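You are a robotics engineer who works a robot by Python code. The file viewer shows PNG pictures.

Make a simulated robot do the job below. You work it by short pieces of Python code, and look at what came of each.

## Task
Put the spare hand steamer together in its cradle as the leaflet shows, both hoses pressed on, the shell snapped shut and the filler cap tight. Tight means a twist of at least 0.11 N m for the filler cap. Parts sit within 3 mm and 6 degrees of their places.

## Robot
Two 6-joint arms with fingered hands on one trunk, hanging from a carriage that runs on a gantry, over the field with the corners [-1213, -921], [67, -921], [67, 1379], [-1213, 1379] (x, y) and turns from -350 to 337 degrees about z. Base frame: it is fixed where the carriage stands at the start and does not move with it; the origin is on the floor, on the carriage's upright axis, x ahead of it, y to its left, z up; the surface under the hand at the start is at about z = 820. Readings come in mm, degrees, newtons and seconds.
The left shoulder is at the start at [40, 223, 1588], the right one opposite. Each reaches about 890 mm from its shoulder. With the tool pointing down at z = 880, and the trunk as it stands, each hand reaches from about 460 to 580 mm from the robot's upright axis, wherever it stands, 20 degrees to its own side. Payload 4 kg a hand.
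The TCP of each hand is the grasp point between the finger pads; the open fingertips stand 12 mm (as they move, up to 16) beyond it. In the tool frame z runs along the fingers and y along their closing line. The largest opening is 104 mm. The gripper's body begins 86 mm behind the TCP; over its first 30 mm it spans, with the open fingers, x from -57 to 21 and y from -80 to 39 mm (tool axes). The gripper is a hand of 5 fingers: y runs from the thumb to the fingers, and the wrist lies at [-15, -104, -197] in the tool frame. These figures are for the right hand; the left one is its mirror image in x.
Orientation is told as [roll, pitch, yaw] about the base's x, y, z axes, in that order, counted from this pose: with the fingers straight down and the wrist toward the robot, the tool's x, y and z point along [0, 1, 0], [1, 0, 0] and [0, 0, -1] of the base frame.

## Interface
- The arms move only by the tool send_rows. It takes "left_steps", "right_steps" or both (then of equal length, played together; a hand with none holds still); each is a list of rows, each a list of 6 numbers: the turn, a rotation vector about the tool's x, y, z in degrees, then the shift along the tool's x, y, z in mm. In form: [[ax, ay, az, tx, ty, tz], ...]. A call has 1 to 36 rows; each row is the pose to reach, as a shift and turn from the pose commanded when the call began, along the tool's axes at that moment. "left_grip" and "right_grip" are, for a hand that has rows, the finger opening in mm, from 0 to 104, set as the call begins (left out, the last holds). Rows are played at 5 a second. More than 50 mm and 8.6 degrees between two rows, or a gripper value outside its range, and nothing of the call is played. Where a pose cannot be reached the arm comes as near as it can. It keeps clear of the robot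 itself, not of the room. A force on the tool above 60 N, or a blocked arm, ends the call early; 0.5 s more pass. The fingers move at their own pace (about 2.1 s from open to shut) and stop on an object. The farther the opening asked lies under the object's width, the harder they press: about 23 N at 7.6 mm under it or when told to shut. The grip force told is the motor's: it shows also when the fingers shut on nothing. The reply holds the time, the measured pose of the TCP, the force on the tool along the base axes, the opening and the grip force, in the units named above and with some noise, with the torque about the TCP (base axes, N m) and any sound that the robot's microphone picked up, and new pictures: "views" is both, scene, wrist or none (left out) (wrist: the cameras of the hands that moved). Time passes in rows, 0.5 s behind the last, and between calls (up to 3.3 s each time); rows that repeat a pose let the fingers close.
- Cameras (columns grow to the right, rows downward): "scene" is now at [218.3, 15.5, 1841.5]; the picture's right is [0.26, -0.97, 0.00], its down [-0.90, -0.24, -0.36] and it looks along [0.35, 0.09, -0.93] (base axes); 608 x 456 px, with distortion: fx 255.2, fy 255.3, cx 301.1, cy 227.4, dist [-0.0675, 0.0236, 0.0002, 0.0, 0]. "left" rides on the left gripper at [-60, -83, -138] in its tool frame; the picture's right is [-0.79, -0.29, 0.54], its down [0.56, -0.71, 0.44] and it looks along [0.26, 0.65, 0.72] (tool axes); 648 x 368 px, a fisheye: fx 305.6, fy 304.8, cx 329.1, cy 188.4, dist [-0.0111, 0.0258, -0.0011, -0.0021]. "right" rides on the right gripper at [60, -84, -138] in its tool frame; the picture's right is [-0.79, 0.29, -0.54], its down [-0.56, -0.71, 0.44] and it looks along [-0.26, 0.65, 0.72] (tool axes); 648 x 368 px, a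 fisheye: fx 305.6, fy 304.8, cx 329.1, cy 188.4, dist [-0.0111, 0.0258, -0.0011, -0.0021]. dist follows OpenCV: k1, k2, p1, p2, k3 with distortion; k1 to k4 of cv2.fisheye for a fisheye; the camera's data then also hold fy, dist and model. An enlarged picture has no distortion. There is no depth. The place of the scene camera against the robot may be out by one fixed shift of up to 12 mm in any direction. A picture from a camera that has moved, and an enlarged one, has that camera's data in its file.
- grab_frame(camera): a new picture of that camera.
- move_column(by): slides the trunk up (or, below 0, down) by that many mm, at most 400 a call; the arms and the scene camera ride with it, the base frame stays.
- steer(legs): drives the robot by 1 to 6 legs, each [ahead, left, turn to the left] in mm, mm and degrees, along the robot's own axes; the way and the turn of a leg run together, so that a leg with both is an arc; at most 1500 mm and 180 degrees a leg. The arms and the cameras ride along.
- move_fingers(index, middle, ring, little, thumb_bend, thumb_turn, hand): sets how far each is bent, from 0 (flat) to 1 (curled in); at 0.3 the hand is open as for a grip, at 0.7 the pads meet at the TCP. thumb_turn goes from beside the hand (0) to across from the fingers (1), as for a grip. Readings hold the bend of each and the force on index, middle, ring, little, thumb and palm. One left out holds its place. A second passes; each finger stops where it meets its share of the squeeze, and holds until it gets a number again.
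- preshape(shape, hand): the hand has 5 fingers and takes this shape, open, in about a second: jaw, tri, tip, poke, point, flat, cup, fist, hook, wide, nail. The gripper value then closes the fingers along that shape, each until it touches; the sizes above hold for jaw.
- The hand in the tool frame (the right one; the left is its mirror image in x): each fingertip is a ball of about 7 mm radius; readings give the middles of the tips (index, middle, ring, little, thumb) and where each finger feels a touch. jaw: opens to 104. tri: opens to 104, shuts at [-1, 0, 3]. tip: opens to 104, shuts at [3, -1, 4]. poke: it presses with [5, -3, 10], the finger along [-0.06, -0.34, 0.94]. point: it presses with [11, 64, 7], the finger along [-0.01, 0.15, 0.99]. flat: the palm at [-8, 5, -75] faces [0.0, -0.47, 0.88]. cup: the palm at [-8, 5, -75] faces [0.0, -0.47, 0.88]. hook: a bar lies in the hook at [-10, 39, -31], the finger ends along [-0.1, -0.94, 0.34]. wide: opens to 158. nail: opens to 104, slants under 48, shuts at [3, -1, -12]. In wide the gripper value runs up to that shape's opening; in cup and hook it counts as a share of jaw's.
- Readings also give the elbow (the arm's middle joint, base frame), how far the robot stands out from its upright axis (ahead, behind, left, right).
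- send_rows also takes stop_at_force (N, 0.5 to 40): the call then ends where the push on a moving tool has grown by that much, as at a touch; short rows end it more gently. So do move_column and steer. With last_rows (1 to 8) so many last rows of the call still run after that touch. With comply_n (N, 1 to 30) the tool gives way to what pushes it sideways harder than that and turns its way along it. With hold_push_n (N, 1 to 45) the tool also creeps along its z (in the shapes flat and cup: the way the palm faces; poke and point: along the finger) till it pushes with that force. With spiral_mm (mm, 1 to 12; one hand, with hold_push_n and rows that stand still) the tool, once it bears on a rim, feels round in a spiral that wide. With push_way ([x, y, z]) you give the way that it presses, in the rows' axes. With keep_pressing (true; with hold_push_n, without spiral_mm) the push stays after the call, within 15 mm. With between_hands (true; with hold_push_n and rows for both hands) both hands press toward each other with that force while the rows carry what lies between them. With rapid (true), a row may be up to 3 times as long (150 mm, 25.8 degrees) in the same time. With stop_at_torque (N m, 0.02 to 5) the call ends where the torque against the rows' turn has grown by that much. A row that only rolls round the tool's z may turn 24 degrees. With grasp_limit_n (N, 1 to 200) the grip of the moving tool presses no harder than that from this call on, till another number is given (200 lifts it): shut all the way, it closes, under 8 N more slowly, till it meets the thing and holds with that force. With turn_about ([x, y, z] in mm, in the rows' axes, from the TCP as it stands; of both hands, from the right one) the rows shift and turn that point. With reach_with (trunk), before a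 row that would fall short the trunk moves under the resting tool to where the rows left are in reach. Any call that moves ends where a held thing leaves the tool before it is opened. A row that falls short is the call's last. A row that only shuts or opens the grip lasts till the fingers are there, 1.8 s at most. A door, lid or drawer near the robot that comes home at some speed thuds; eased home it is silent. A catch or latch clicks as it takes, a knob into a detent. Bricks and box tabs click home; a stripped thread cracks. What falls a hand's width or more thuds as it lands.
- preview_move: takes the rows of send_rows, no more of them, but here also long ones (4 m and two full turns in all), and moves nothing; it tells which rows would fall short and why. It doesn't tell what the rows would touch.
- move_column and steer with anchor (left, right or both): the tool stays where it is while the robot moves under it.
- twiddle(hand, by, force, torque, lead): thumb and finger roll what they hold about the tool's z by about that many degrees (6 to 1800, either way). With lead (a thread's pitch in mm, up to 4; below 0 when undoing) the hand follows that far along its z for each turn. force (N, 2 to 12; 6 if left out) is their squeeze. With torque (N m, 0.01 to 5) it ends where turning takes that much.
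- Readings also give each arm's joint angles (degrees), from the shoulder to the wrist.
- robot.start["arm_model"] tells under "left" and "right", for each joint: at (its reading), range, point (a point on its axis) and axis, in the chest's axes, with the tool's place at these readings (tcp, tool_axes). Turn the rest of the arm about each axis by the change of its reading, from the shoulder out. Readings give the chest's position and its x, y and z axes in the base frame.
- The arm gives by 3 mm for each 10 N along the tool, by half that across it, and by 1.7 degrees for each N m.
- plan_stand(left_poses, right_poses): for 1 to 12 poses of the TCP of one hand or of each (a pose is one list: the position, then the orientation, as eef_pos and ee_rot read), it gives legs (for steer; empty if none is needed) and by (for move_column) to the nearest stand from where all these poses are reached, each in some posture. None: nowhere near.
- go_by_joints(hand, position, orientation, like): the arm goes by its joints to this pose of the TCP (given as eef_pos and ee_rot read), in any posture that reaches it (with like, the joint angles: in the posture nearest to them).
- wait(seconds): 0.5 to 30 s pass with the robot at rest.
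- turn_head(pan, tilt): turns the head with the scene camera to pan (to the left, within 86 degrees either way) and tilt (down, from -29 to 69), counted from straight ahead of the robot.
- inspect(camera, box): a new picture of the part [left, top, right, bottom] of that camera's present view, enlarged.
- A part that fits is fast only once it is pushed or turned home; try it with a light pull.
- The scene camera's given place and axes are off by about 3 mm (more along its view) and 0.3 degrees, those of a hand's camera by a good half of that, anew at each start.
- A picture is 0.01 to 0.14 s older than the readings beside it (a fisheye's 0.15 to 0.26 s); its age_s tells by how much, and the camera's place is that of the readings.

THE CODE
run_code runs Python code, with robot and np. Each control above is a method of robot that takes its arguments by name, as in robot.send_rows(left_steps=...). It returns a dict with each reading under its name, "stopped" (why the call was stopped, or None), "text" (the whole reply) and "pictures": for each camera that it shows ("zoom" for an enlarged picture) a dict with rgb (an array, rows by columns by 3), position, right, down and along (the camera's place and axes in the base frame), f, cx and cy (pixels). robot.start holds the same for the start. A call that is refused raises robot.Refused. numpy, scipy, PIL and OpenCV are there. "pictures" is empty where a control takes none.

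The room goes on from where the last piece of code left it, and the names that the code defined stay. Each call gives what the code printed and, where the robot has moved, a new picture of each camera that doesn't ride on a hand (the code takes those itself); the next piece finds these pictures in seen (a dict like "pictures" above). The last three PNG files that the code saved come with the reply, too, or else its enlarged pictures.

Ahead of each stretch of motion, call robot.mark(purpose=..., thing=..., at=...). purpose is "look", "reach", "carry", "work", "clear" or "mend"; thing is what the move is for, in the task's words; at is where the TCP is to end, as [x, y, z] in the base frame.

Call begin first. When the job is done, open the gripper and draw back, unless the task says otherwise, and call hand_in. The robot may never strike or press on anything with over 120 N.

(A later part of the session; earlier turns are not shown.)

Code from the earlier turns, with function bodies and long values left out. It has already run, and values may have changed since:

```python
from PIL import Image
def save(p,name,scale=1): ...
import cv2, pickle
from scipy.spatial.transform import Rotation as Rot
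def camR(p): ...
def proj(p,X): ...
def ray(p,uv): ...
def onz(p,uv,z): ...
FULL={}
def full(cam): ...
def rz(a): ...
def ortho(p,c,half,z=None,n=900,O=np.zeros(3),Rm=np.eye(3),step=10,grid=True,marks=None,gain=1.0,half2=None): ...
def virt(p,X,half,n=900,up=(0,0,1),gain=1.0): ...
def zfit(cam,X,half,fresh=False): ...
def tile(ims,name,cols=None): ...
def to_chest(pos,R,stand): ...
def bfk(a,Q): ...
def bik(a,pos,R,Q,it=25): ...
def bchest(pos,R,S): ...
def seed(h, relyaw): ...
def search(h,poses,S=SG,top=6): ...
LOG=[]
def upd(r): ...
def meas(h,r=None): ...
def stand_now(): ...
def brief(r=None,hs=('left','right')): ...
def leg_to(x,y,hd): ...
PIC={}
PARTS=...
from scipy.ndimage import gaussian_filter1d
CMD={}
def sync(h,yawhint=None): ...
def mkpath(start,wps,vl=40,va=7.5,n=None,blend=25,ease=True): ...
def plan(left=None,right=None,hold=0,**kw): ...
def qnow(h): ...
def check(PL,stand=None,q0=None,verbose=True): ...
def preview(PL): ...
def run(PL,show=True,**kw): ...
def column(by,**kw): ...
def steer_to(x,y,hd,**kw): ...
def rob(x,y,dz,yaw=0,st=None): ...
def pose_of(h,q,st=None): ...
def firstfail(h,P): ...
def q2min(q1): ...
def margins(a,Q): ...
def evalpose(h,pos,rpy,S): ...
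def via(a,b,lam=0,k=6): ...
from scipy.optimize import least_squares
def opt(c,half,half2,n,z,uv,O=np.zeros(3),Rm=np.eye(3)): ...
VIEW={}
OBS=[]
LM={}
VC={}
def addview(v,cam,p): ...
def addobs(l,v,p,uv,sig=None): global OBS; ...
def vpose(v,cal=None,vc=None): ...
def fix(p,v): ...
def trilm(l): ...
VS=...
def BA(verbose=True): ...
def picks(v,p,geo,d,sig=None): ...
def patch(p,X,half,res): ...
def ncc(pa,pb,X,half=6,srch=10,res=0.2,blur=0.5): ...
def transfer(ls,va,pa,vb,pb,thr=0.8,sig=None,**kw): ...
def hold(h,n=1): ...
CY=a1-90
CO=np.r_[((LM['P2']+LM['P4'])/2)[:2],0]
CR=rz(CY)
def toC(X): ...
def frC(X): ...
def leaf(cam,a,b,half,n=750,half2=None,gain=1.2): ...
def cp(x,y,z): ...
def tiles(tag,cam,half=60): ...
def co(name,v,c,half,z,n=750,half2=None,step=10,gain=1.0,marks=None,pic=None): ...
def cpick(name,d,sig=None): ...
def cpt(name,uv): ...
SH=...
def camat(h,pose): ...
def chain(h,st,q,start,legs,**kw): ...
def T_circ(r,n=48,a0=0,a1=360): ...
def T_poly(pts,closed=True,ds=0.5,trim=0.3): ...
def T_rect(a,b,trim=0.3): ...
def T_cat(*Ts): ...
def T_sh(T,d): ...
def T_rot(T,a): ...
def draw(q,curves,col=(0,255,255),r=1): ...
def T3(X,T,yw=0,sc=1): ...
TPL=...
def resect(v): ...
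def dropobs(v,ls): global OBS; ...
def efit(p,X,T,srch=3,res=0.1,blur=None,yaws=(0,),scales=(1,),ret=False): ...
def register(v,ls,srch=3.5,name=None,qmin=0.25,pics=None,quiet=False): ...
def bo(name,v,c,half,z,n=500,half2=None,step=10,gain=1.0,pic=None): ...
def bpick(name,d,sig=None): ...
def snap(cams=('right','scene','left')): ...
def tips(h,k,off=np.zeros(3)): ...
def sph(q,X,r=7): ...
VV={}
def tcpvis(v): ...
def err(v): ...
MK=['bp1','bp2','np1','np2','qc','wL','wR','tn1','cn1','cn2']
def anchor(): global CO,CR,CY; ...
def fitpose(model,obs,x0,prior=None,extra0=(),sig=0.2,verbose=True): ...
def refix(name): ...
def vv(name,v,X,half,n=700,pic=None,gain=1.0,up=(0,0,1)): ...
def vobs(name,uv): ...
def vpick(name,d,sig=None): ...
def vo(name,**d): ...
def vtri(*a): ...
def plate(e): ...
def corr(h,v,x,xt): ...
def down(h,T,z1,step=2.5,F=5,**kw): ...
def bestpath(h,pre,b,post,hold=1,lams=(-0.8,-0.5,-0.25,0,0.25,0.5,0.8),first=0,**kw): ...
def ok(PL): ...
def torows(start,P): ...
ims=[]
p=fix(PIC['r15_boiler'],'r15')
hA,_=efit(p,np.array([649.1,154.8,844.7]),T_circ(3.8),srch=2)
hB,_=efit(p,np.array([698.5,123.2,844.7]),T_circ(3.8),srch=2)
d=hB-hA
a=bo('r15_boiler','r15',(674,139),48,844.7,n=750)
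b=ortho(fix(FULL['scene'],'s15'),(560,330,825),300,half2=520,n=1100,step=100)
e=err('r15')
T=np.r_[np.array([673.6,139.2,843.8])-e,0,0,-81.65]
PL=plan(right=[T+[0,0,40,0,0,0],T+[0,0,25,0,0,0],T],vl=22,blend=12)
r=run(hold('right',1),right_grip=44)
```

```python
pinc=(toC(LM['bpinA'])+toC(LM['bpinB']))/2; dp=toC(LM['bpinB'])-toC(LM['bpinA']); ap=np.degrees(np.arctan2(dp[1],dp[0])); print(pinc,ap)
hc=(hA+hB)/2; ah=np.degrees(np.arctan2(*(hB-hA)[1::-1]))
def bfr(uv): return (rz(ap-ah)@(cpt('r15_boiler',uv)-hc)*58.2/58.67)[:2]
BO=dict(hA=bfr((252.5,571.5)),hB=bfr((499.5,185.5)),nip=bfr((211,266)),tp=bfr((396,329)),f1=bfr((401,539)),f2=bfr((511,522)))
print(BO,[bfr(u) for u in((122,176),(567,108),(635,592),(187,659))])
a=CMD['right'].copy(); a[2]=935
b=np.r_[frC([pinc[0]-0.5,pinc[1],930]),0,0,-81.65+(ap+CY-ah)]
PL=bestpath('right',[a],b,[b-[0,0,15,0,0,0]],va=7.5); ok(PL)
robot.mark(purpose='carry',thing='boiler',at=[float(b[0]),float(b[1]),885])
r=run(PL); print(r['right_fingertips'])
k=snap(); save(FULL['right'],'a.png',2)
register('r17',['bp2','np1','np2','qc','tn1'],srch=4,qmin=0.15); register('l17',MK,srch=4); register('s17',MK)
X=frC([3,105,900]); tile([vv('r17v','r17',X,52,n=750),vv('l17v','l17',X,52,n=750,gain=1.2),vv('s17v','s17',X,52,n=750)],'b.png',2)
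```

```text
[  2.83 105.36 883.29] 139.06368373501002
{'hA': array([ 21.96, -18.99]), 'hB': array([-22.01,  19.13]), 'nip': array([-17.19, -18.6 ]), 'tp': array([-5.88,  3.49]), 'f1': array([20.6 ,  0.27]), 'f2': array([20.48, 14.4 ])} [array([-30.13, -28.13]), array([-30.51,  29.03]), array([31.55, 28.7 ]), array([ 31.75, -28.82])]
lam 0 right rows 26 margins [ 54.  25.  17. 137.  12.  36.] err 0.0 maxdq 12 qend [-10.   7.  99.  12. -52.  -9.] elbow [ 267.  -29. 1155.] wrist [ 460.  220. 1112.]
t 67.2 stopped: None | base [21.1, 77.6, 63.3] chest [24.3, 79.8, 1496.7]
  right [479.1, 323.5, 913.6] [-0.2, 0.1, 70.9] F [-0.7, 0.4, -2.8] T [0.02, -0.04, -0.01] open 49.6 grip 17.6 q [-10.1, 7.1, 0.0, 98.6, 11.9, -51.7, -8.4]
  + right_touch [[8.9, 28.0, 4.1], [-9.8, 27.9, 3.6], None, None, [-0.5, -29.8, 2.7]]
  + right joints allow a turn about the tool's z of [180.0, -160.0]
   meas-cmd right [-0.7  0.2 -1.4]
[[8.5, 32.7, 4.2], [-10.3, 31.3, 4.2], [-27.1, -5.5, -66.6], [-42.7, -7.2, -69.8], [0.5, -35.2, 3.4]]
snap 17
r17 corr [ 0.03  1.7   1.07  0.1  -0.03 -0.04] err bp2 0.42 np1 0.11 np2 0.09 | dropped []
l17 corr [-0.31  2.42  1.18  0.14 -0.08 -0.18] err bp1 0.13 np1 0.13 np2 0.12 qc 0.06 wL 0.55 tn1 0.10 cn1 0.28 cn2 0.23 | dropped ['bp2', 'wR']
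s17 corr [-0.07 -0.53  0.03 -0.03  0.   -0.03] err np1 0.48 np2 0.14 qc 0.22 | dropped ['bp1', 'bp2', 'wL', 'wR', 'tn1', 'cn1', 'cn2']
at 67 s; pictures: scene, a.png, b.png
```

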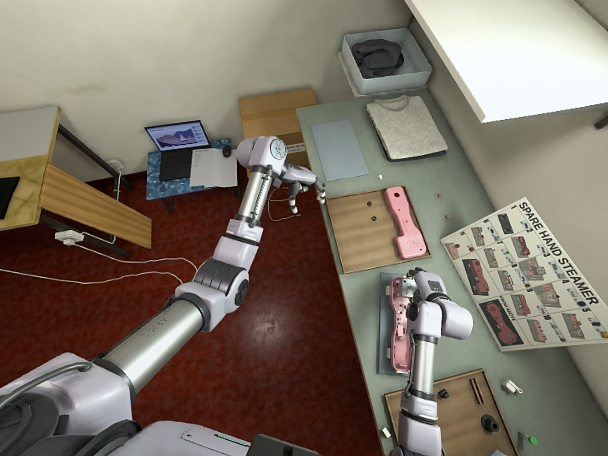

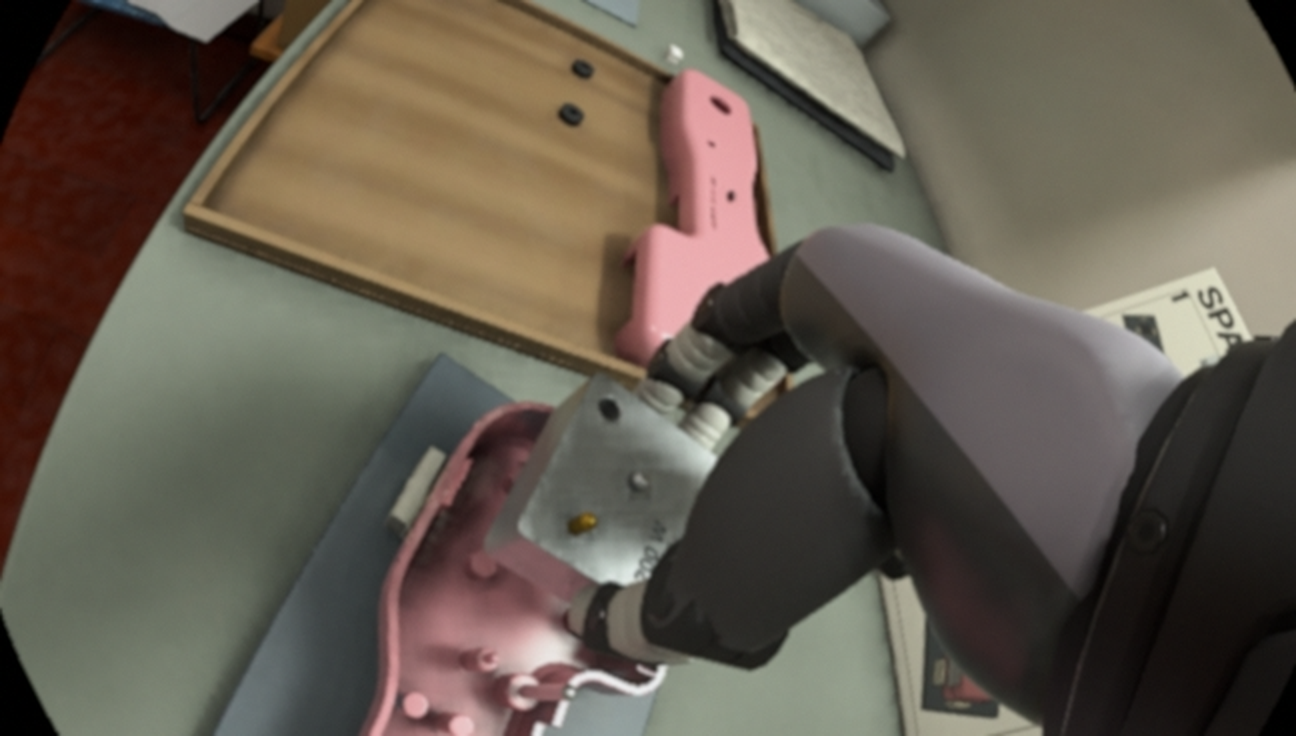

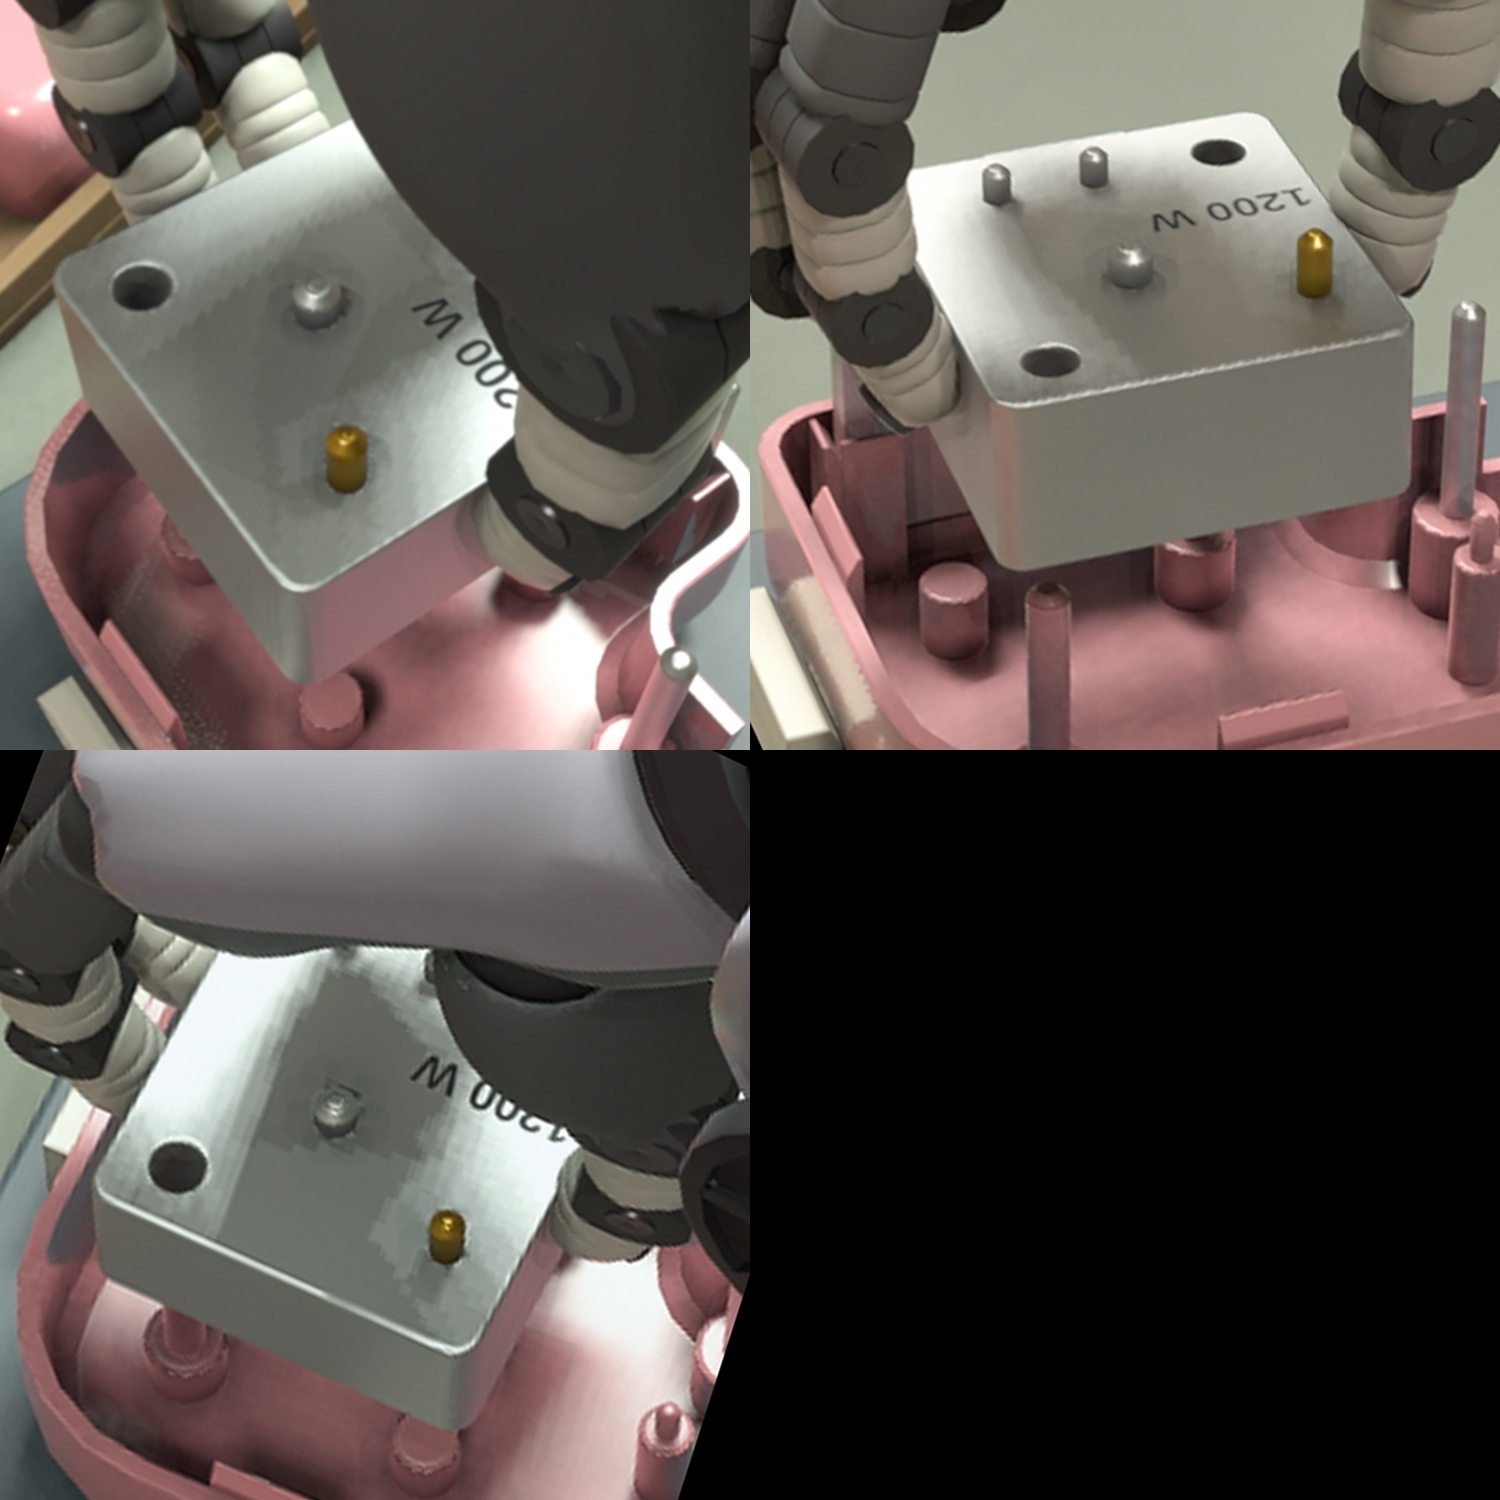

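```python
vpick('r17v',dict(tpin=(679,661)),0.25); print(resect('r17'))
def boiler(e):
    d={k:(v[0],v[1],0) for k,v in BO.items()}
    d.update(nipt=(*BO['nip'],e[0]),tpt=(*BO['tp'],e[1]),f1t=(*BO['f1'],e[2]),f2t=(*BO['f2'],e[2]),hAb=(*BO['hA'],-23),hBb=(*BO['hB'],-23)); return d
obs=vo('r17v',hB=(143,287),nipt=(347,435),tpt=(318,288))+vo('l17v',hB=(300,360),hA=(468,152),nipt=(565,233),f1t=(343,151),f2t=(246,168),tpt=(381,245))
x,M=fitpose(boiler,obs,[3,105,916,0,0,0],extra0=[10,6,6])
obs+=vo('s17v',hB=(178,416),nipt=(448,469),tpt=(337,351))
x2,M2=fitpose(boiler,obs,[3,105,916,0,0,0],extra0=[10,6,6])
print(M['hAb'],toC(LM['bpinA']),M['hBb'],toC(LM['bpinB']),toC(tcpvis('r17')[0]))
p,u=vobs('l17v',(298,591)); print('pinB seen',u,proj(p,LM['bpinB']+[0,0,1]))
```

```text
{'bp2': 0.35, 'np1': 0.12, 'np2': 0.1, 'tpin': 0.12}
pose [  1.51 103.13 920.58   1.62  -0.27  -1.12  10.33   4.82   3.97] sd [0.13 0.09 0.17 0.76 0.76 0.21 0.61 0.26 0.4 ] res [0.65 0.42 0.95 0.87 0.19 0.51 0.15 0.14 0.67]
pose [  0.77 103.21 920.84   1.45  -0.48  -0.8   10.26   4.67   4.15] sd [0.11 0.08 0.17 0.69 0.71 0.18 0.59 0.24 0.38] res [0.7  0.42 0.88 1.31 0.22 0.81 0.13 0.12 1.04 1.12 0.8  1.1 ]
[ 23.22  84.38 897.15] [ 24.85  86.26 883.3 ] [-20.01 123.32 898.03] [-19.19 124.46 883.29] [  0.78 105.34 916.72]
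pinB seen [181.86 457.33] [[180.8 453.9]]
at 67 s; pictures: none, as the robot has not moved
```

```python
print(vtri(('r17v',(143,287)),('l17v',(300,360))),vtri(('s17v',(178,416)),('l17v',(300,360))),vtri(('r17v',(143,287)),('s17v',(178,416))))
print(vtri(('r17v',(679,661)),('l17v',(717,309))),toC(LM['tpin']))
def mosaic(names,v,z,c=(2,2),half=58,half2=152,res=0.1):
    n=int(2*half2/res); acc=None
    for nm in names:
        p=fix(PIC[nm],v); im=np.array(ortho(p,(c[0],c[1],z),half,half2=half2,n=n,O=CO,Rm=CR,grid=False))
        m=cv2.erode((im.sum(2)>0).astype(np.uint8),np.ones((9,9)))>0
        if acc is None: acc=np.zeros_like(im)
        acc[m]=im[m]
    return acc
Ml=mosaic(['l7','l7T','l7P','l7N','l7H'],'l7',870.0); Ms=mosaic(['s9','s9T','s9P','s9N','s9H'],'s9',870.0); Ms7=mosaic(['s7','s7T','s7P','s7N','s7H'],'s7',870.0)
Image.fromarray(np.r_[Ml,Ms7]).resize((1520,1160),Image.LANCZOS).save('a.png')
```

```text
(array([-20.  , 122.82, 920.93]), array([0.75, 0.75])) (array([-22.02, 123.11, 922.45]), array([0.98, 0.98])) (array([-20.73, 123.11, 919.18]), array([0.65, 0.65]))
(array([  9.51,  50.23, 894.51]), array([0.04, 0.04])) [  9.74  50.22 894.21]
at 67 s; pictures: a.png
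```

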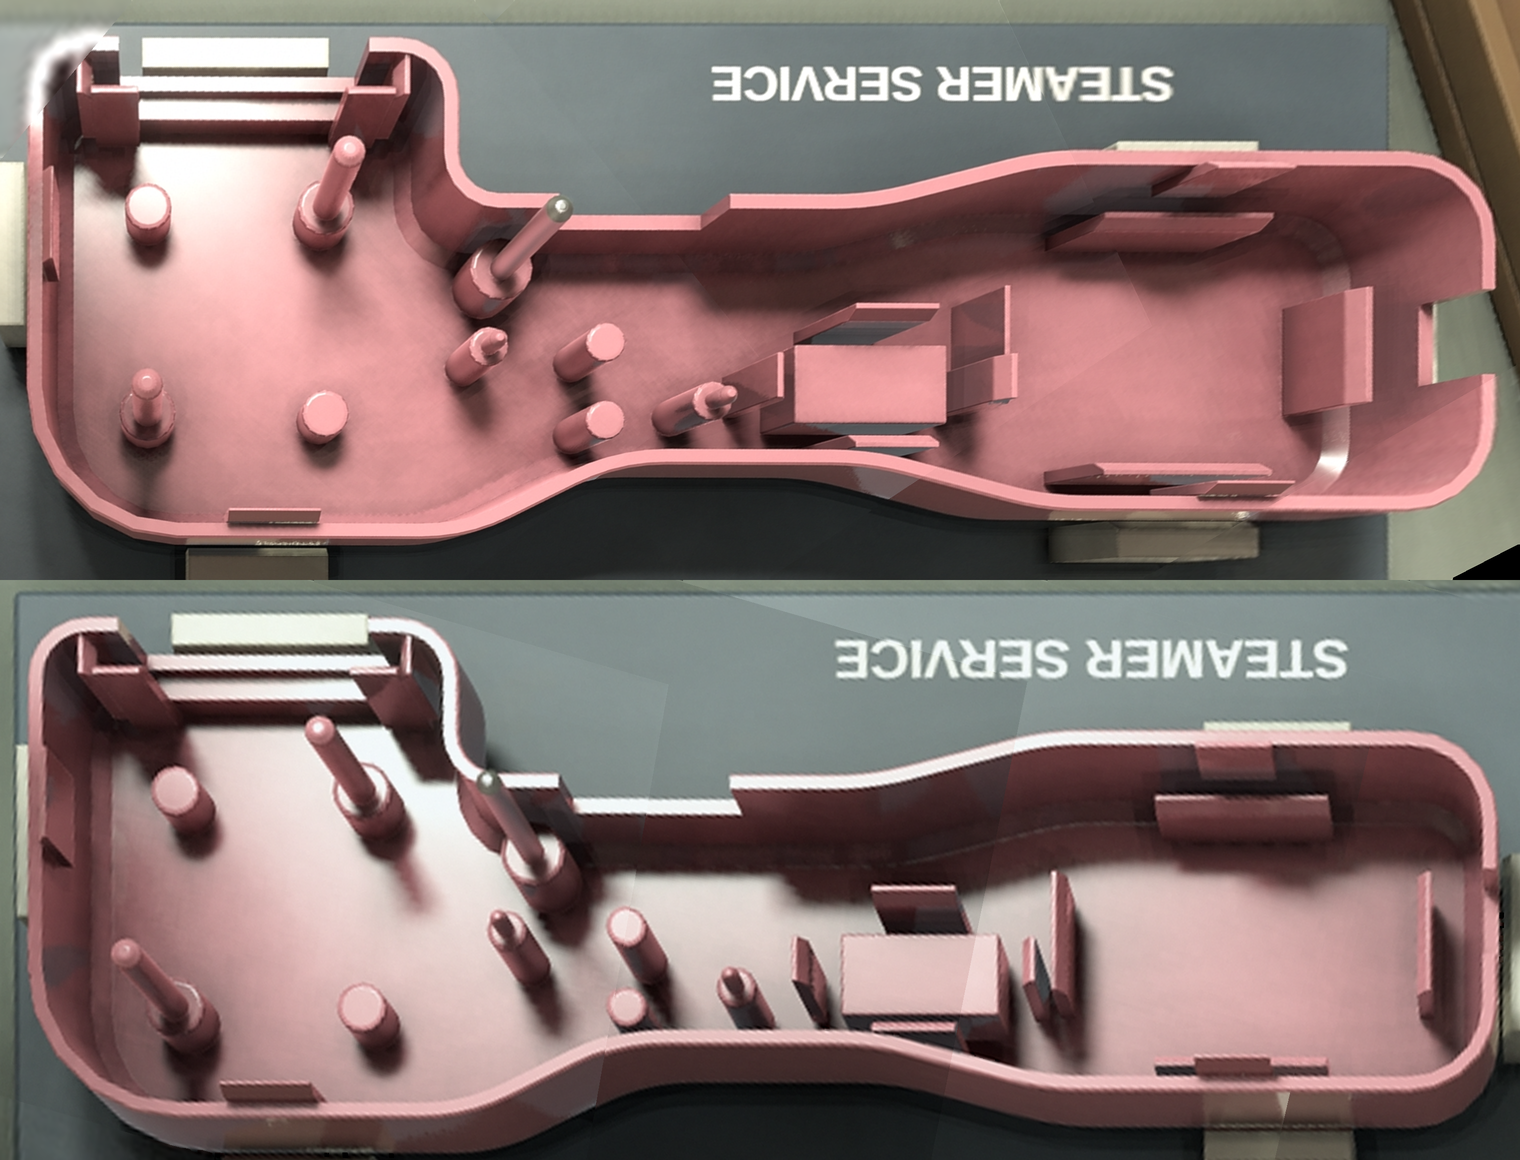

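```python
from scipy.interpolate import splprep,splev
from scipy.ndimage import map_coordinates,median_filter
segs=[[(118,45),(85,45),(55,55),(38,85),(35,130),(35,250),(35,380),(40,420),(60,470),(100,505),(160,529),(220,531),(330,531),(440,531),(490,520),(540,497),(590,470),(640,458),(700,457),(780,457),(850,457),(900,465),(970,486),(1040,502),(1100,504),(1250,504),(1400,504),(1440,500),(1472,476),(1488,430),(1489,375)],
[(1489,288),(1488,240),(1474,190),(1440,163),(1400,157),(1240,157),(1080,157),(1030,162),(960,179),(890,197),(840,201),(731,201)],
[(558,200),(500,200),(470,192),(452,165),(450,120),(449,85),(435,55),(405,45),(369,45)]]
def resamp(P,ds=1.0):
    s=np.r_[0,np.cumsum(np.linalg.norm(np.diff(P,axis=0),axis=1))]; u=np.arange(0,s[-1],ds); return np.stack([np.interp(u,s,P[:,i]) for i in range(2)],1)
def tang(P): T=gaussian_filter1d(np.gradient(P,axis=0),1.0,axis=0); return T/np.linalg.norm(T,axis=1)[:,None]
def bandscore(sample,P,Nn,Tn,sr,w=2.85,res=0.1,blur=0.25):
    o=np.arange(-sr-w/2-1,sr+w/2+1+1e-6,res); I=0
    for dt in(-0.8,-0.4,0,0.4,0.8): I=I+np.sqrt(sample(P[:,None]+o[None,:,None]*Nn[:,None]+dt*Tn[:,None])+4)
    g=np.linalg.norm(gaussian_filter1d(I/5,blur/res,axis=1,order=1),axis=2)/res
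    k=int(round(w/2/res)); m=int(round(1/res)); a=g[:,m:-m-2*k]; b=g[:,m+2*k:-m]
    return o[m+k:-m-k],np.sqrt(a*b)+0.12*(a+b)
def msamp(Mi): return lambda G: np.stack([map_coordinates(Mi[...,c].astype(float),[(60-G[...,0])*10-.5,(154-G[...,1])*10-.5],order=1) for c in range(3)],-1)
RIM=[]
for sg_ in segs:
    P=resamp(np.array([(60-v/5,154-u/5) for u,v in sg_])); P[1:-1]=gaussian_filter1d(P,1.5,axis=0,mode='nearest')[1:-1]
    for sr in(1.2,0.6):
        Tn=tang(P); Nn=np.c_[Tn[:,1],-Tn[:,0]]; S=0
        for Mi,wt in((Ml,1),(Ms7,.6),(Ms,.6)):
            o,s=bandscore(msamp(Mi),P,Nn,Tn,sr); S=S+wt*s/(s.max(1,keepdims=True)+0.5)
        dn=gaussian_filter1d(median_filter(o[S.argmax(1)],5),1.0); P=P+dn[:,None]*Nn
    RIM.append(P[1:-1])
RP=np.concatenate(RIM); RT=np.concatenate([tang(P) for P in RIM]); keep=~(((RP[:,1]<-82)&(RP[:,1]>-104))|((RP[:,1]>88)&(RP[:,1]<111)&(RP[:,0]<0))|((RP[:,1]>140)&(RP[:,0]>5)&(RP[:,0]<29)))
RP=RP[keep][::2];RT=RT[keep][::2]; RZ=870.0; print(len(RP))
EOBS={}
def resect(v,ret=False):
    O=[o for o in OBS if o[1]==v and o[0] in LM]; cam=VIEW[v][0]
    X=np.array([LM[o[0]] for o in O]).reshape(-1,3); D=np.array([o[2] for o in O]).reshape(-1,3); sg=np.array([o[3] for o in O])
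    E1=np.cross(D,[0.01,1,0.02]); E1/=np.linalg.norm(E1,axis=1)[:,None]; E2=np.cross(D,E1); EO=EOBS.get(v)
    pv=VS[cam]*np.array([1.3,1.3,1.1,1.3,1.3,2.0 if cam!='scene' else 4])
    def f(w,raw=False):
        P,R=vpose(v,vc=w); c=(X-P)@R; r=np.stack([(c*E1).sum(1),(c*E2).sum(1)],1); re=np.zeros(0)
        if EO is not None and len(EO[0]):
            n=np.cross(EO[2]@R.T,EO[1]); n/=np.linalg.norm(n,axis=1)[:,None]; re=((EO[0]-P)*n).sum(1)
        if raw: return np.linalg.norm(r,axis=1),re
        r=r/sg[:,None]; r=r/(1+(r**2).sum(1,keepdims=True)/4)**0.35
        re=re/0.2; re=re/(1+re**2)**0.42*0.55
        return np.r_[r.ravel(),re,w/pv]
    VC[v]=least_squares(f,VC[v]).x; e,re=f(VC[v],True); d={o[0]:round(float(x),2) for o,x in zip(O,e)}
    return (d,re) if ret else d
TILES={}
def gettiles(v,yr=(-150,150)):
    cam=VIEW[v][0]; p=full(cam); H,W=p['rgb'].shape[:2]; Z=[]
    for x,y in([(5,105),(-5,35),(-5,-35),(-5,-105)] if cam!='right' else [(x,y) for y in(120,60,0,-60,-120) for x in(-22,25)]):
        X=frC([x,y,868]); u,w=proj(p,X)[0]
        if -25<u<W+25 and -25<w<H+25 and (X-p['position'])@p['along']>0:
            D=np.linalg.norm(X-p['position']); half=max(58 if cam!='right' else 42,(38 if cam=='scene' else 48)*D/p['f'])
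            try: Z.append(zfit(cam,X,half))
            except Exception as ex: pass
    TILES[v]=Z; return Z
def besttile(v,X,m=6):
    b=None
    for z in TILES[v]:
        H,W=z['rgb'].shape[:2]; q=fix(z,v); uv=proj(q,np.asarray(X)+np.array([[-m,-m,0],[m,m,0],[-m,m,0],[m,-m,0]]))
        if uv.min()>0 and uv[:,0].max()<W and uv[:,1].max()<H:
            s=np.linalg.norm(uv[0]-uv[1])*np.linalg.norm(uv[2]-uv[3])
            if b is None or s>b[0]: b=(s,z)
    return None if b is None else b[1]
def rimfit(v,sr,ymask=None):
    cam=VIEW[v][0]; XP=frC(np.c_[RP,np.full(len(RP),RZ)]); TP=np.c_[RT,np.zeros(len(RP))]@CR.T; NP=np.cross(TP,[0,0,1.]); out=[[],[],[]]
    Q=[fix(z,v) for z in TILES[v]]; sc=np.zeros((len(Q),len(XP)))
    for i,q in enumerate(Q):
        H,W=q['rgb'].shape[:2]; a=proj(q,XP+NP*(sr+3)); b=proj(q,XP-NP*(sr+3)); g=(np.minimum(a,b).min(1)>1)&(np.maximum(a,b)<[W-2,H-2]).all(1); sc[i]=g*np.linalg.norm(a-b,axis=1)
    for i,q in enumerate(Q):
        I=np.where((sc.argmax(0)==i)&(sc[i]>0))[0]
        if not len(I): continue
        def smp(G):
            uv=proj(q,G.reshape(-1,3)).reshape(G.shape[:2]+(2,)).astype(np.float32); return cv2.remap(q['rgb'],uv[...,0],uv[...,1],cv2.INTER_CUBIC).astype(float)
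        o,s=bandscore(smp,XP[I],NP[I],TP[I],sr,blur=0.35 if cam=='scene' else 0.25); j=s.argmax(1); Y=XP[I]+o[j][:,None]*NP[I]
        col=smp(Y[:,None])[:,0]; pink=(col[:,0]>col[:,1]*1.12)&(col[:,0]>col[:,2]*1.08)|(col.min(1)>215)
        g=(s.max(1)>0.9)&(j>0)&(j<len(o)-1)&pink
        d=(Y-q['position'])@camR(q); d/=np.linalg.norm(d,axis=1)[:,None]
        out[0].append(XP[I][g]); out[1].append(TP[I][g]); out[2].append(d[g])
    EOBS[v]=[np.concatenate(o) for o in out] if out[0] else None
def reg(v,ls=None,sr=4,show=False,fresh=True,qmin=0.3):
    cam=VIEW[v][0]; ls=MK if ls is None else ls
    if fresh or v not in TILES: gettiles(v)
    for s_ in(sr,1.5,0.8):
        rimfit(v,s_); dropobs(v,ls)
        for l in ls:
            T=TPL[l]; z=besttile(v,LM[l],np.abs(T[0]).max()+2)
            if z is None or s_==sr and cam=='scene': continue
            rr=np.linalg.norm(T[0],axis=1); p=fix(z,v)
            Y,q=efit(p,LM[l],T,srch=max(s_,1),blur=0.3 if cam=='scene' else 0.2,scales=(1-0.42/rr.mean(),) if cam=='scene' and rr.std()<0.01 else (1,))
            if q>qmin: addobs(l,v,p,proj(p,Y)[0],0.35 if cam=='scene' else 0.15)
        e,re=resect(v,True)
    print(v,'corr',VC[v],'rim %d/%d good, rms %.2f |'%((np.abs(re)<0.35).sum(),len(re),np.sqrt((re[np.abs(re)<0.35]**2).mean()) if len(re) else 0),' '.join('%s %.2f'%kv for kv in e.items()))
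def rimcurves():
    N=np.c_[RT[:,1],-RT[:,0]]; return [frC(np.c_[RP+s*1.42*N,np.full(len(RP),RZ)]) for s in(1,-1)]
for v in('r17','l17','s17'): reg(v)
X=frC([3,105,890]); ims=[]
for v in('r17','l17','s17'):
    q=virt(fix(PIC[v+'v'],v),X,60,n=500); ims.append(draw(q,rimcurves()))
tile(ims,'a.png')
obs=vo('r17v',hB=(143,287),nipt=(347,435),tpt=(318,288))+vo('l17v',hB=(300,360),hA=(468,152),nipt=(565,233),f1t=(343,151),f2t=(246,168),tpt=(381,245))
x,M=fitpose(boiler,obs,[3,105,916,0,0,0],extra0=[10,6,6])
obs+=vo('s17v',hB=(178,416),nipt=(448,469),tpt=(337,351))
x2,M2=fitpose(boiler,obs,[3,105,916,0,0,0],extra0=[10,6,6])
```

```text
274
r17 corr [ 0.03  1.83  1.78  0.17 -0.01 -0.5 ] rim 88/88 good, rms 0.14 | tpin 0.18 bp2 0.26 np1 0.11 np2 0.08
l17 corr [ 0.27  3.56  0.59  0.09 -0.12 -0.32] rim 227/236 good, rms 0.12 | bp1 0.14 np1 0.13 np2 0.11 qc 0.09 wL 0.72 tn1 0.16 cn1 0.05 cn2 0.06
s17 corr [ 0.18  0.84 -0.17  0.05 -0.01 -0.51] rim 153/158 good, rms 0.15 | np1 0.20 qc 0.02 cn1 0.17 cn2 0.39
pose [  2.06 103.15 920.41   1.62  -0.14  -1.47  10.33   4.86   3.88] sd [0.13 0.09 0.17 0.76 0.76 0.21 0.61 0.26 0.4 ] res [0.37 0.26 0.71 0.6  0.19 0.33 0.16 0.16 0.5 ]
pose [  1.51 103.14 920.6    1.62  -0.38  -1.11  10.3    4.72   3.98] sd [0.11 0.08 0.17 0.68 0.71 0.18 0.59 0.24 0.37] res [0.43 0.2  0.6  1.03 0.23 0.65 0.16 0.15 0.8  0.91 0.67 1.03]
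at 67 s; pictures: a.png
```

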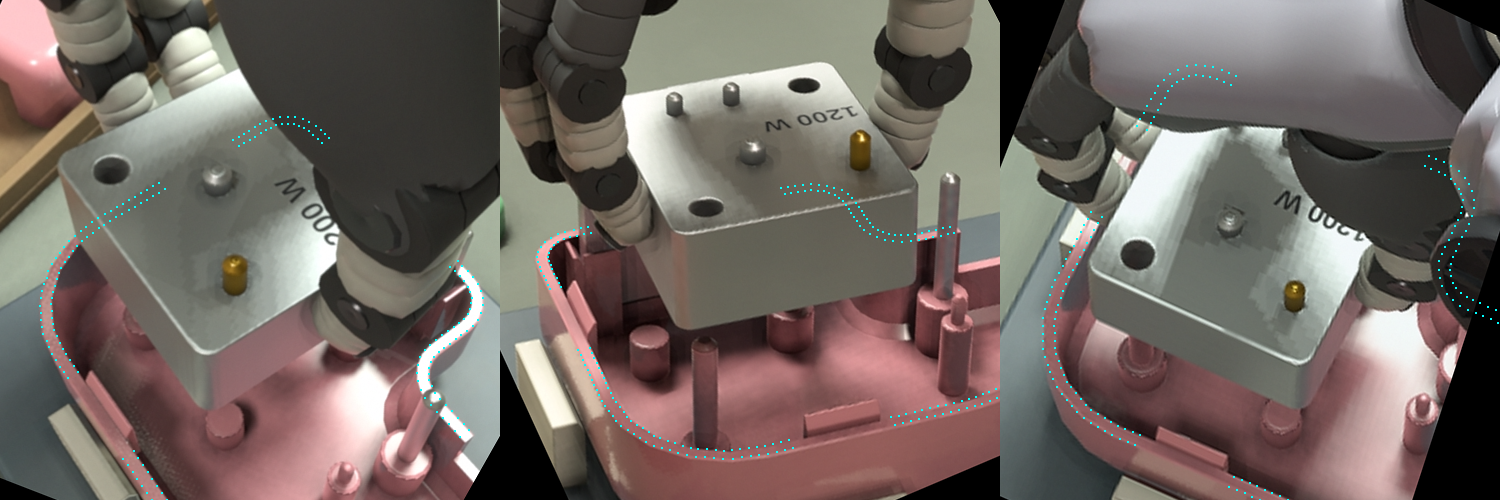

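```python
SHL={l:toC(LM[l]) for l in SH+['qc']}
def setshell(O,yaw):
    global CO,CR,CY
    CO=np.array(O,float); CY=float(yaw); CR=rz(CY)
    for l,X in SHL.items():
        LM[l]=frC(X)
    for l,T in TPC.items(): TPL[l]=T_rot(T,CY)
TPC={l:T_rot(TPL[l],-CY) for l in MK}
def joint(vs,part=None,sshell=(0.5,0.5,0.3),verbose=True):
    """fit the views' corrections, the shell's place and (optionally) a held part together.
    part=(model,obs[(name,vvname,uv)],x0,prior)"""
    dat=[]
    for v in vs:
        O=[o for o in OBS if o[1]==v and o[0] in SHL]; X=np.array([SHL[o[0]] for o in O]).reshape(-1,3); D=np.array([o[2] for o in O]).reshape(-1,3); sg=np.array([o[3] for o in O])
        EO=EOBS.get(v); dat.append((X,D,sg,None if EO is None else EO))
    nv=6*len(vs); x0=np.r_[np.zeros(nv),0,0,0]; pr=np.r_[np.concatenate([VS[VIEW[v][0]]*np.array([1.2,1.2,1.1,1.2,1.2,1.2]) for v in vs]),sshell]
    xs=np.r_[np.concatenate([VC[v] for v in vs]),0,0,0]; PO=[]
    if part:
        model,obs,p0,pp=part; x0=np.r_[x0,p0]; xs=np.r_[xs,p0]; pr=np.r_[pr,pp]
        for o in obs:
            p,u=vobs(o[1],o[2]); PO.append((o[0],vs.index(VV[o[1]][0]),camR(p).T@ray(p,u),o[3] if len(o)>3 else (0.3 if VV[o[1]][0][0]=='s' else 0.2)))
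    def pts(x): R=Rot.from_euler('xyz',x[3:6],degrees=True).as_matrix(); return {k:x[:3]+R@np.array(w,float) for k,w in model(x[6:]).items()}
    def f(x,raw=False):
        O_=CO+np.r_[x[nv:nv+2],0]; R_=rz(CY+x[nv+2]); out=[]; info=[]; PS=[]
        for i,(v,(X,D,sg,EO)) in enumerate(zip(vs,dat)):
            P,R=vpose(v,vc=x[6*i:6*i+6]); P=(P-O_)@R_; R=R_.T@R; PS.append((P,R))
            r=np.cross(X-P,D@R.T); e=np.linalg.norm(r,axis=1); r=r/sg[:,None]; out.append((r/(1+(r**2).sum(1,keepdims=True)/4)**0.35).ravel()); re=np.zeros(1)
            if EO is not None and len(EO[0]):
                n=np.cross(EO[2]@R.T,EO[1]); n/=np.linalg.norm(n,axis=1)[:,None]; re=((EO[0]-P)*n).sum(1); q=re/0.2; out.append(q/(1+q**2)**0.42*0.5)
            info.append('%s %s rim %d/%d %.2f marks %s'%(v,x[6*i:6*i+6].round(2),(np.abs(re)<.35).sum(),len(re),np.median(np.abs(re)),e.round(2)))
        if part:
            M=pts(x[nv+3:]); r=np.array([np.cross(M[n]-PS[i][0],PS[i][1]@d) for n,i,d,s in PO]); out.append((r/np.array([o[3] for o in PO])[:,None]).ravel()); info.append('part res %s'%np.linalg.norm(r,axis=1).round(2))
        if raw: return info
        return np.r_[np.concatenate(out),(x-x0)/pr]
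    s=least_squares(f,xs); x=s.x; info=f(x,True)
    for i,v in enumerate(vs): VC[v]=x[6*i:6*i+6]
    setshell(CO+np.r_[x[nv:nv+2],0],CY+x[nv+2])
    if verbose: print('\n'.join(info)); print('shell',CO,round(CY,2))
    if part:
        sd=np.sqrt(np.diag(np.linalg.inv(s.jac.T@s.jac)))[nv+3:]; print('pose',x[nv+3:].round(2),'sd',sd.round(2)); return x[nv+3:],pts(x[nv+3:])
_rimfit=rimfit
def rimfit(v,sr):
    _rimfit(v,sr)
    if EOBS[v] is not None: EOBS[v]=[toC(EOBS[v][0]),EOBS[v][1]@CR,EOBS[v][2]]
def reg(vs,ls=None,sr=4,fresh=True,qmin=0.3):
    ls=MK if ls is None else ls
    for v in vs:
        if fresh or v not in TILES: gettiles(v)
    for s_ in(sr,1.5,0.8):
        for v in vs:
            cam=VIEW[v][0]; rimfit(v,s_); dropobs(v,ls)
            for l in ls:
                T=TPL[l]; z=besttile(v,LM[l],np.abs(T[0]).max()+2)
                if z is None or s_==sr and cam=='scene': continue
                rr=np.linalg.norm(T[0],axis=1); p=fix(z,v)
                Y,q=efit(p,LM[l],T,srch=max(s_,1),blur=0.3 if cam=='scene' else 0.2,scales=(1-0.42/rr.mean(),) if cam=='scene' and rr.std()<0.01 else (1,))
                if q>qmin: addobs(l,v,p,proj(p,Y)[0],0.35 if cam=='scene' else 0.15)
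        joint(vs,verbose=s_==0.8)
def ob(name,**d): return [(k,name,uv) for k,uv in d.items()]
V=['r17','l17','s17']; reg(V,fresh=False,sr=2)
obs=ob('r17v',hB=(143,287),nipt=(347,435),tpt=(318,288))+ob('l17v',hB=(300,360),hA=(468,152),nipt=(565,233),f1t=(343,151),f2t=(246,168),tpt=(381,245))+ob('s17v',hB=(178,416),nipt=(448,469),tpt=(337,351))
x,M=joint(V,(boiler,obs,[3,105,916,0,0,0,10,5,4],[10]*9))
print(M['hAb'],SHL['bpinA'],M['hBb'],SHL['bpinB'])
```

```text
r17 [ 0.08  1.25  1.88  0.12  0.01 -0.02] rim 89/89 0.09 marks [0.16 0.29 0.1  0.08]
l17 [-1.15  1.24 -0.19 -0.02 -0.06  0.08] rim 229/242 0.08 marks [0.09 0.02 0.12 0.12 0.79 0.12 0.07 0.02]
s17 [ 0.16 -0.8  -0.08 -0.04 -0.01 -0.05] rim 148/156 0.10 marks [0.17 0.06 0.22 0.4 ]
shell [443.86 224.03   0.  ] -18.38
r17 [ 0.08  1.74  2.4  -0.03 -0.   -0.04] rim 89/89 0.10 marks [0.24 0.29 0.13 0.11]
l17 [-1.99  0.62 -1.01 -0.05 -0.14  0.17] rim 219/242 0.06 marks [0.07 0.11 0.13 0.08 0.91 0.19 0.02 0.03]
s17 [ 0.33 -0.72  0.79 -0.03 -0.   -0.09] rim 139/156 0.14 marks [0.29 0.22 0.25 0.44]
part res [0.13 0.08 0.4  0.53 0.25 0.27 0.13 0.15 0.44 0.76 0.42 0.81]
shell [444.02 223.94   0.  ] -18.34
pose [  1.68 103.27 920.46   1.16   0.32  -1.61  10.09   4.85   4.01] sd [0.17 0.11 0.21 0.74 0.76 0.2  0.61 0.25 0.39]
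[ 22.98  84.15 896.96] [ 24.85  86.26 883.3 ] [-19.89 123.48 897.98] [-19.19 124.46 883.29]
at 67 s; pictures: none, as the robot has not moved
```

```python
def shift(v,old,X,half=12):
    new=zfit(VIEW[v][0],X,65,True); Y,s=ncc(old,dict(new,position=old['position'],right=old['right'],down=old['down'],along=old['along']),X,half=half,srch=4,blur=0.3); return (Y-X).round(2),round(float(s),3),new['age_s'],(new['position']-old['position']).round(1)
Xb=frC([-5,100,920.5]); Xs=frC([-42,100,870])
print('now',[shift(v,PIC[v+'v'],Xb) for v in V],shift('r17',PIC['r17v'],Xs,8))
r=upd(robot.wait(seconds=0.5)); brief(hs=['right'])
print('after',[shift(v,PIC[v+'v'],Xb) for v in V],shift('r17',PIC['r17v'],Xs,8))
```

```text
now [(array([0.04, 0.02, 0.  ]), 0.987, 0.206, array([0., 0., 0.])), (array([0.14, 0.01, 0.  ]), 0.994, 0.226, array([0., 0., 0.])), (array([ 0.06, -0.02,  0.  ]), 0.985, 0.094, array([0., 0., 0.]))] (array([ 0.03, -0.04,  0.  ]), 0.997, 0.206, array([0., 0., 0.]))
t 67.7 stopped: None | base [21.1, 77.6, 63.3] chest [24.4, 79.8, 1496.7]
  right [479.3, 323.2, 913.7] [-0.1, 0.1, 70.9] F [0.0, -0.2, -1.4] T [0.02, -0.01, -0.02] open 49.6 grip 17.1 q [-10.2, 7.2, 0.0, 98.7, 11.9, -51.7, -8.2]
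  + left_mean force [0.23, 0.09, -0.35]
  + right_mean force [-0.14, -0.06, -1.89]
  + right_touch [[8.4, 27.1, 4.2], [-9.2, 28.2, 3.5], None, None, [0.6, -29.7, 3.5]]
Traceback (most recent call last):
  File "code61", line 7, in <module>
    print('after',[shift(v,PIC[v+'v'],Xb) for v in V],shift('r17',PIC['r17v'],Xs,8))
                   ~~~~~^^^^^^^^^^^^^^^^^
  File "code61", line 3, in shift
    new=zfit(VIEW[v][0],X,65,True); Y,s=ncc(old,dict(new,position=old['position'],right=old['right'],down=old['down'],along=old['along']),X,half=half,srch=4,blur=0.3); return (Y-X).round(2),round(float(s),3),new['age_s'],(new['position']-old['position']).round(1)
                                                                                                                                                                                ~^~
TypeError: unsupported operand type(s) for -: 'NoneType' and 'float'
at 68 s; pictures: scene, 461_zoom.png, 464_zoom.png, 466_zoom.png
```

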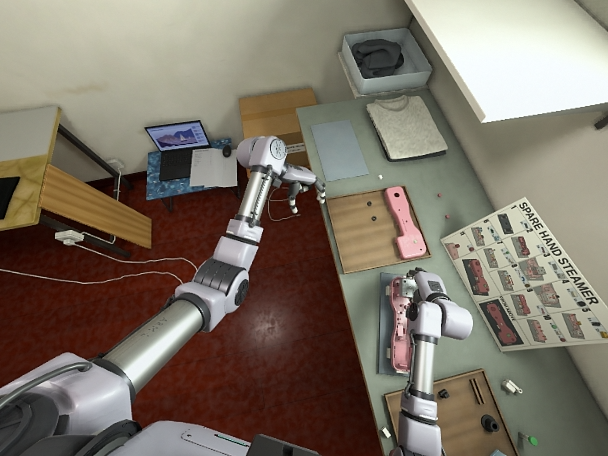

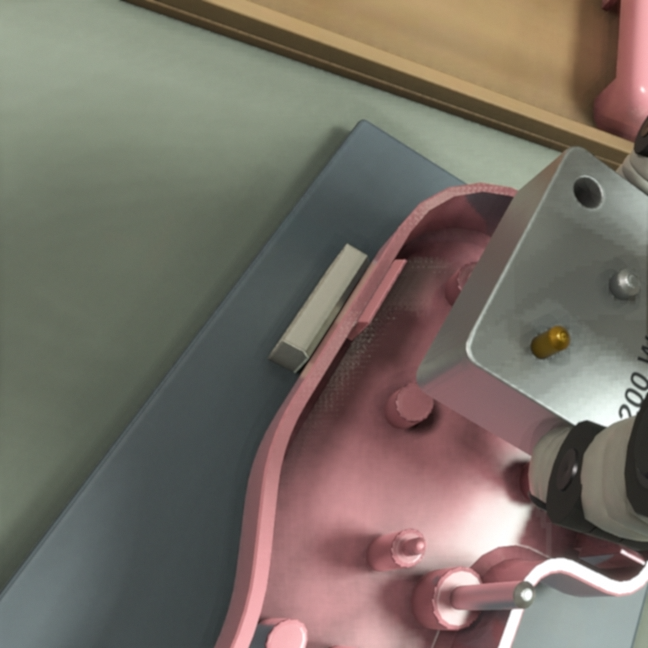

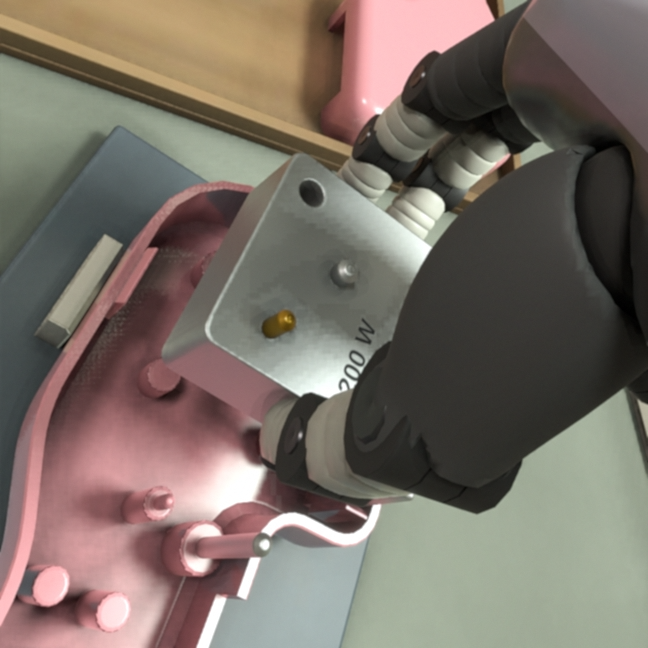

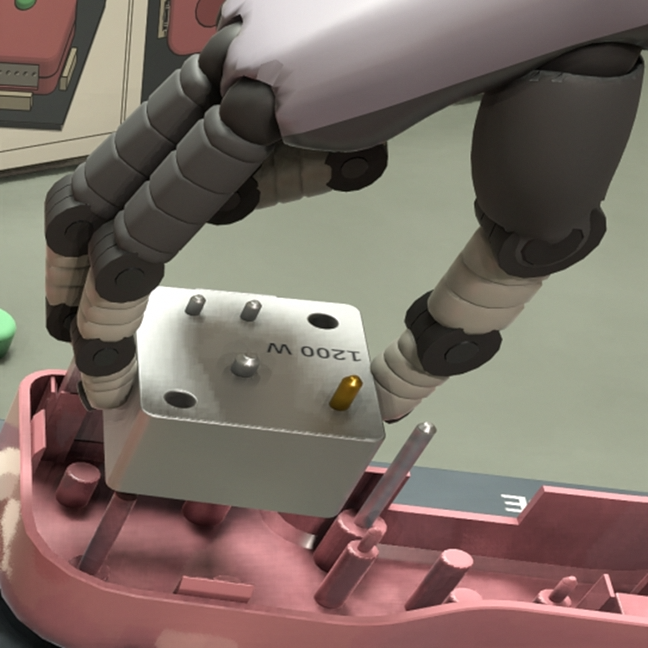

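```python
k=snap(); V=['r18','l18','s18']; reg(V)
X=frC([3,105,915]); tile([vv(v+'v',v,X,42,n=500) for v in V],'b.png')
print([proj(VV[v+'v'][1],frC([M['hB'],M['nipt'],M['tpt']])).round(0).tolist() for v in V])
```

```text
snap 18
r18 [ 0.45  1.25 -0.94  0.06  0.07  0.1 ] rim 88/88 0.07 marks [0.26 0.07 0.08]
l18 [-0.91  1.36 -0.15 -0.03 -0.07  0.01] rim 231/240 0.08 marks [0.08 0.07 0.14 0.08 0.14 0.01 0.01]
s18 [ 0.16 -0.91 -0.06 -0.05 -0.01 -0.05] rim 146/158 0.08 marks [0.27 0.2  0.07 0.15 0.28]
shell [444.07 223.73   0.  ] -18.43
[[[72.0, 225.0], [229.0, 340.0], [207.0, 224.0]], [[192.0, 313.0], [405.0, 209.0], [254.0, 221.0]], [[94.0, 308.0], [313.0, 354.0], [222.0, 255.0]]]
at 68 s; pictures: b.png
```

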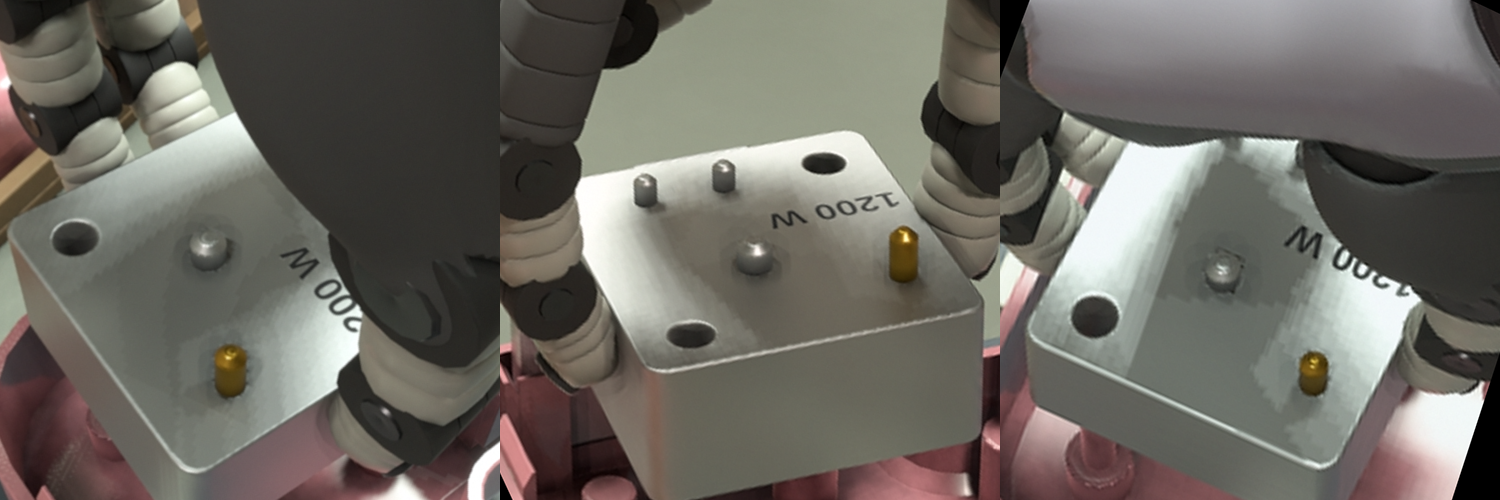

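```python
obs=ob('r18v',hB=(75,238),nipt=(231,352),tpt=(209,239))+ob('l18v',hB=(191,334),hA=(324,163),nipt=(405,228),f1t=(223,162),f2t=(145,177),tpt=(254,241))+ob('s18v',hB=(94,316),nipt=(314,358),tpt=(223,263))
x,M=joint(V,(boiler,obs,[3,105,916,0,0,0,10,5,4],[10]*9))
print(M['hAb'],SHL['bpinA'],M['hBb'],SHL['bpinB'],toC(tcpvis('r18')[0]))
```

```text
r18 [ 0.41  1.19 -1.1   0.07  0.04  0.09] rim 88/88 0.06 marks [0.25 0.06 0.08]
l18 [-0.62  1.47  0.18 -0.01 -0.04 -0.02] rim 231/240 0.08 marks [0.1  0.06 0.14 0.09 0.12 0.01 0.02]
s18 [ 0.09 -0.97 -0.17 -0.05 -0.01 -0.04] rim 144/158 0.07 marks [0.33 0.19 0.08 0.13 0.25]
part res [0.19 0.06 0.09 0.22 0.16 0.21 0.21 0.25 0.13 0.18 0.41 0.1 ]
shell [444.07 223.69   0.  ] -18.46
pose [  1.81 103.31 916.41   1.11   0.83  -1.55  10.28   4.84   4.14] sd [0.17 0.11 0.2  0.73 0.75 0.2  0.61 0.25 0.39]
[ 22.92  84.2  892.73] [ 24.85  86.26 883.3 ] [-19.99 123.48 894.11] [-19.19 124.46 883.29] [  1.22 105.31 914.21]
at 68 s; pictures: none, as the robot has not moved
```

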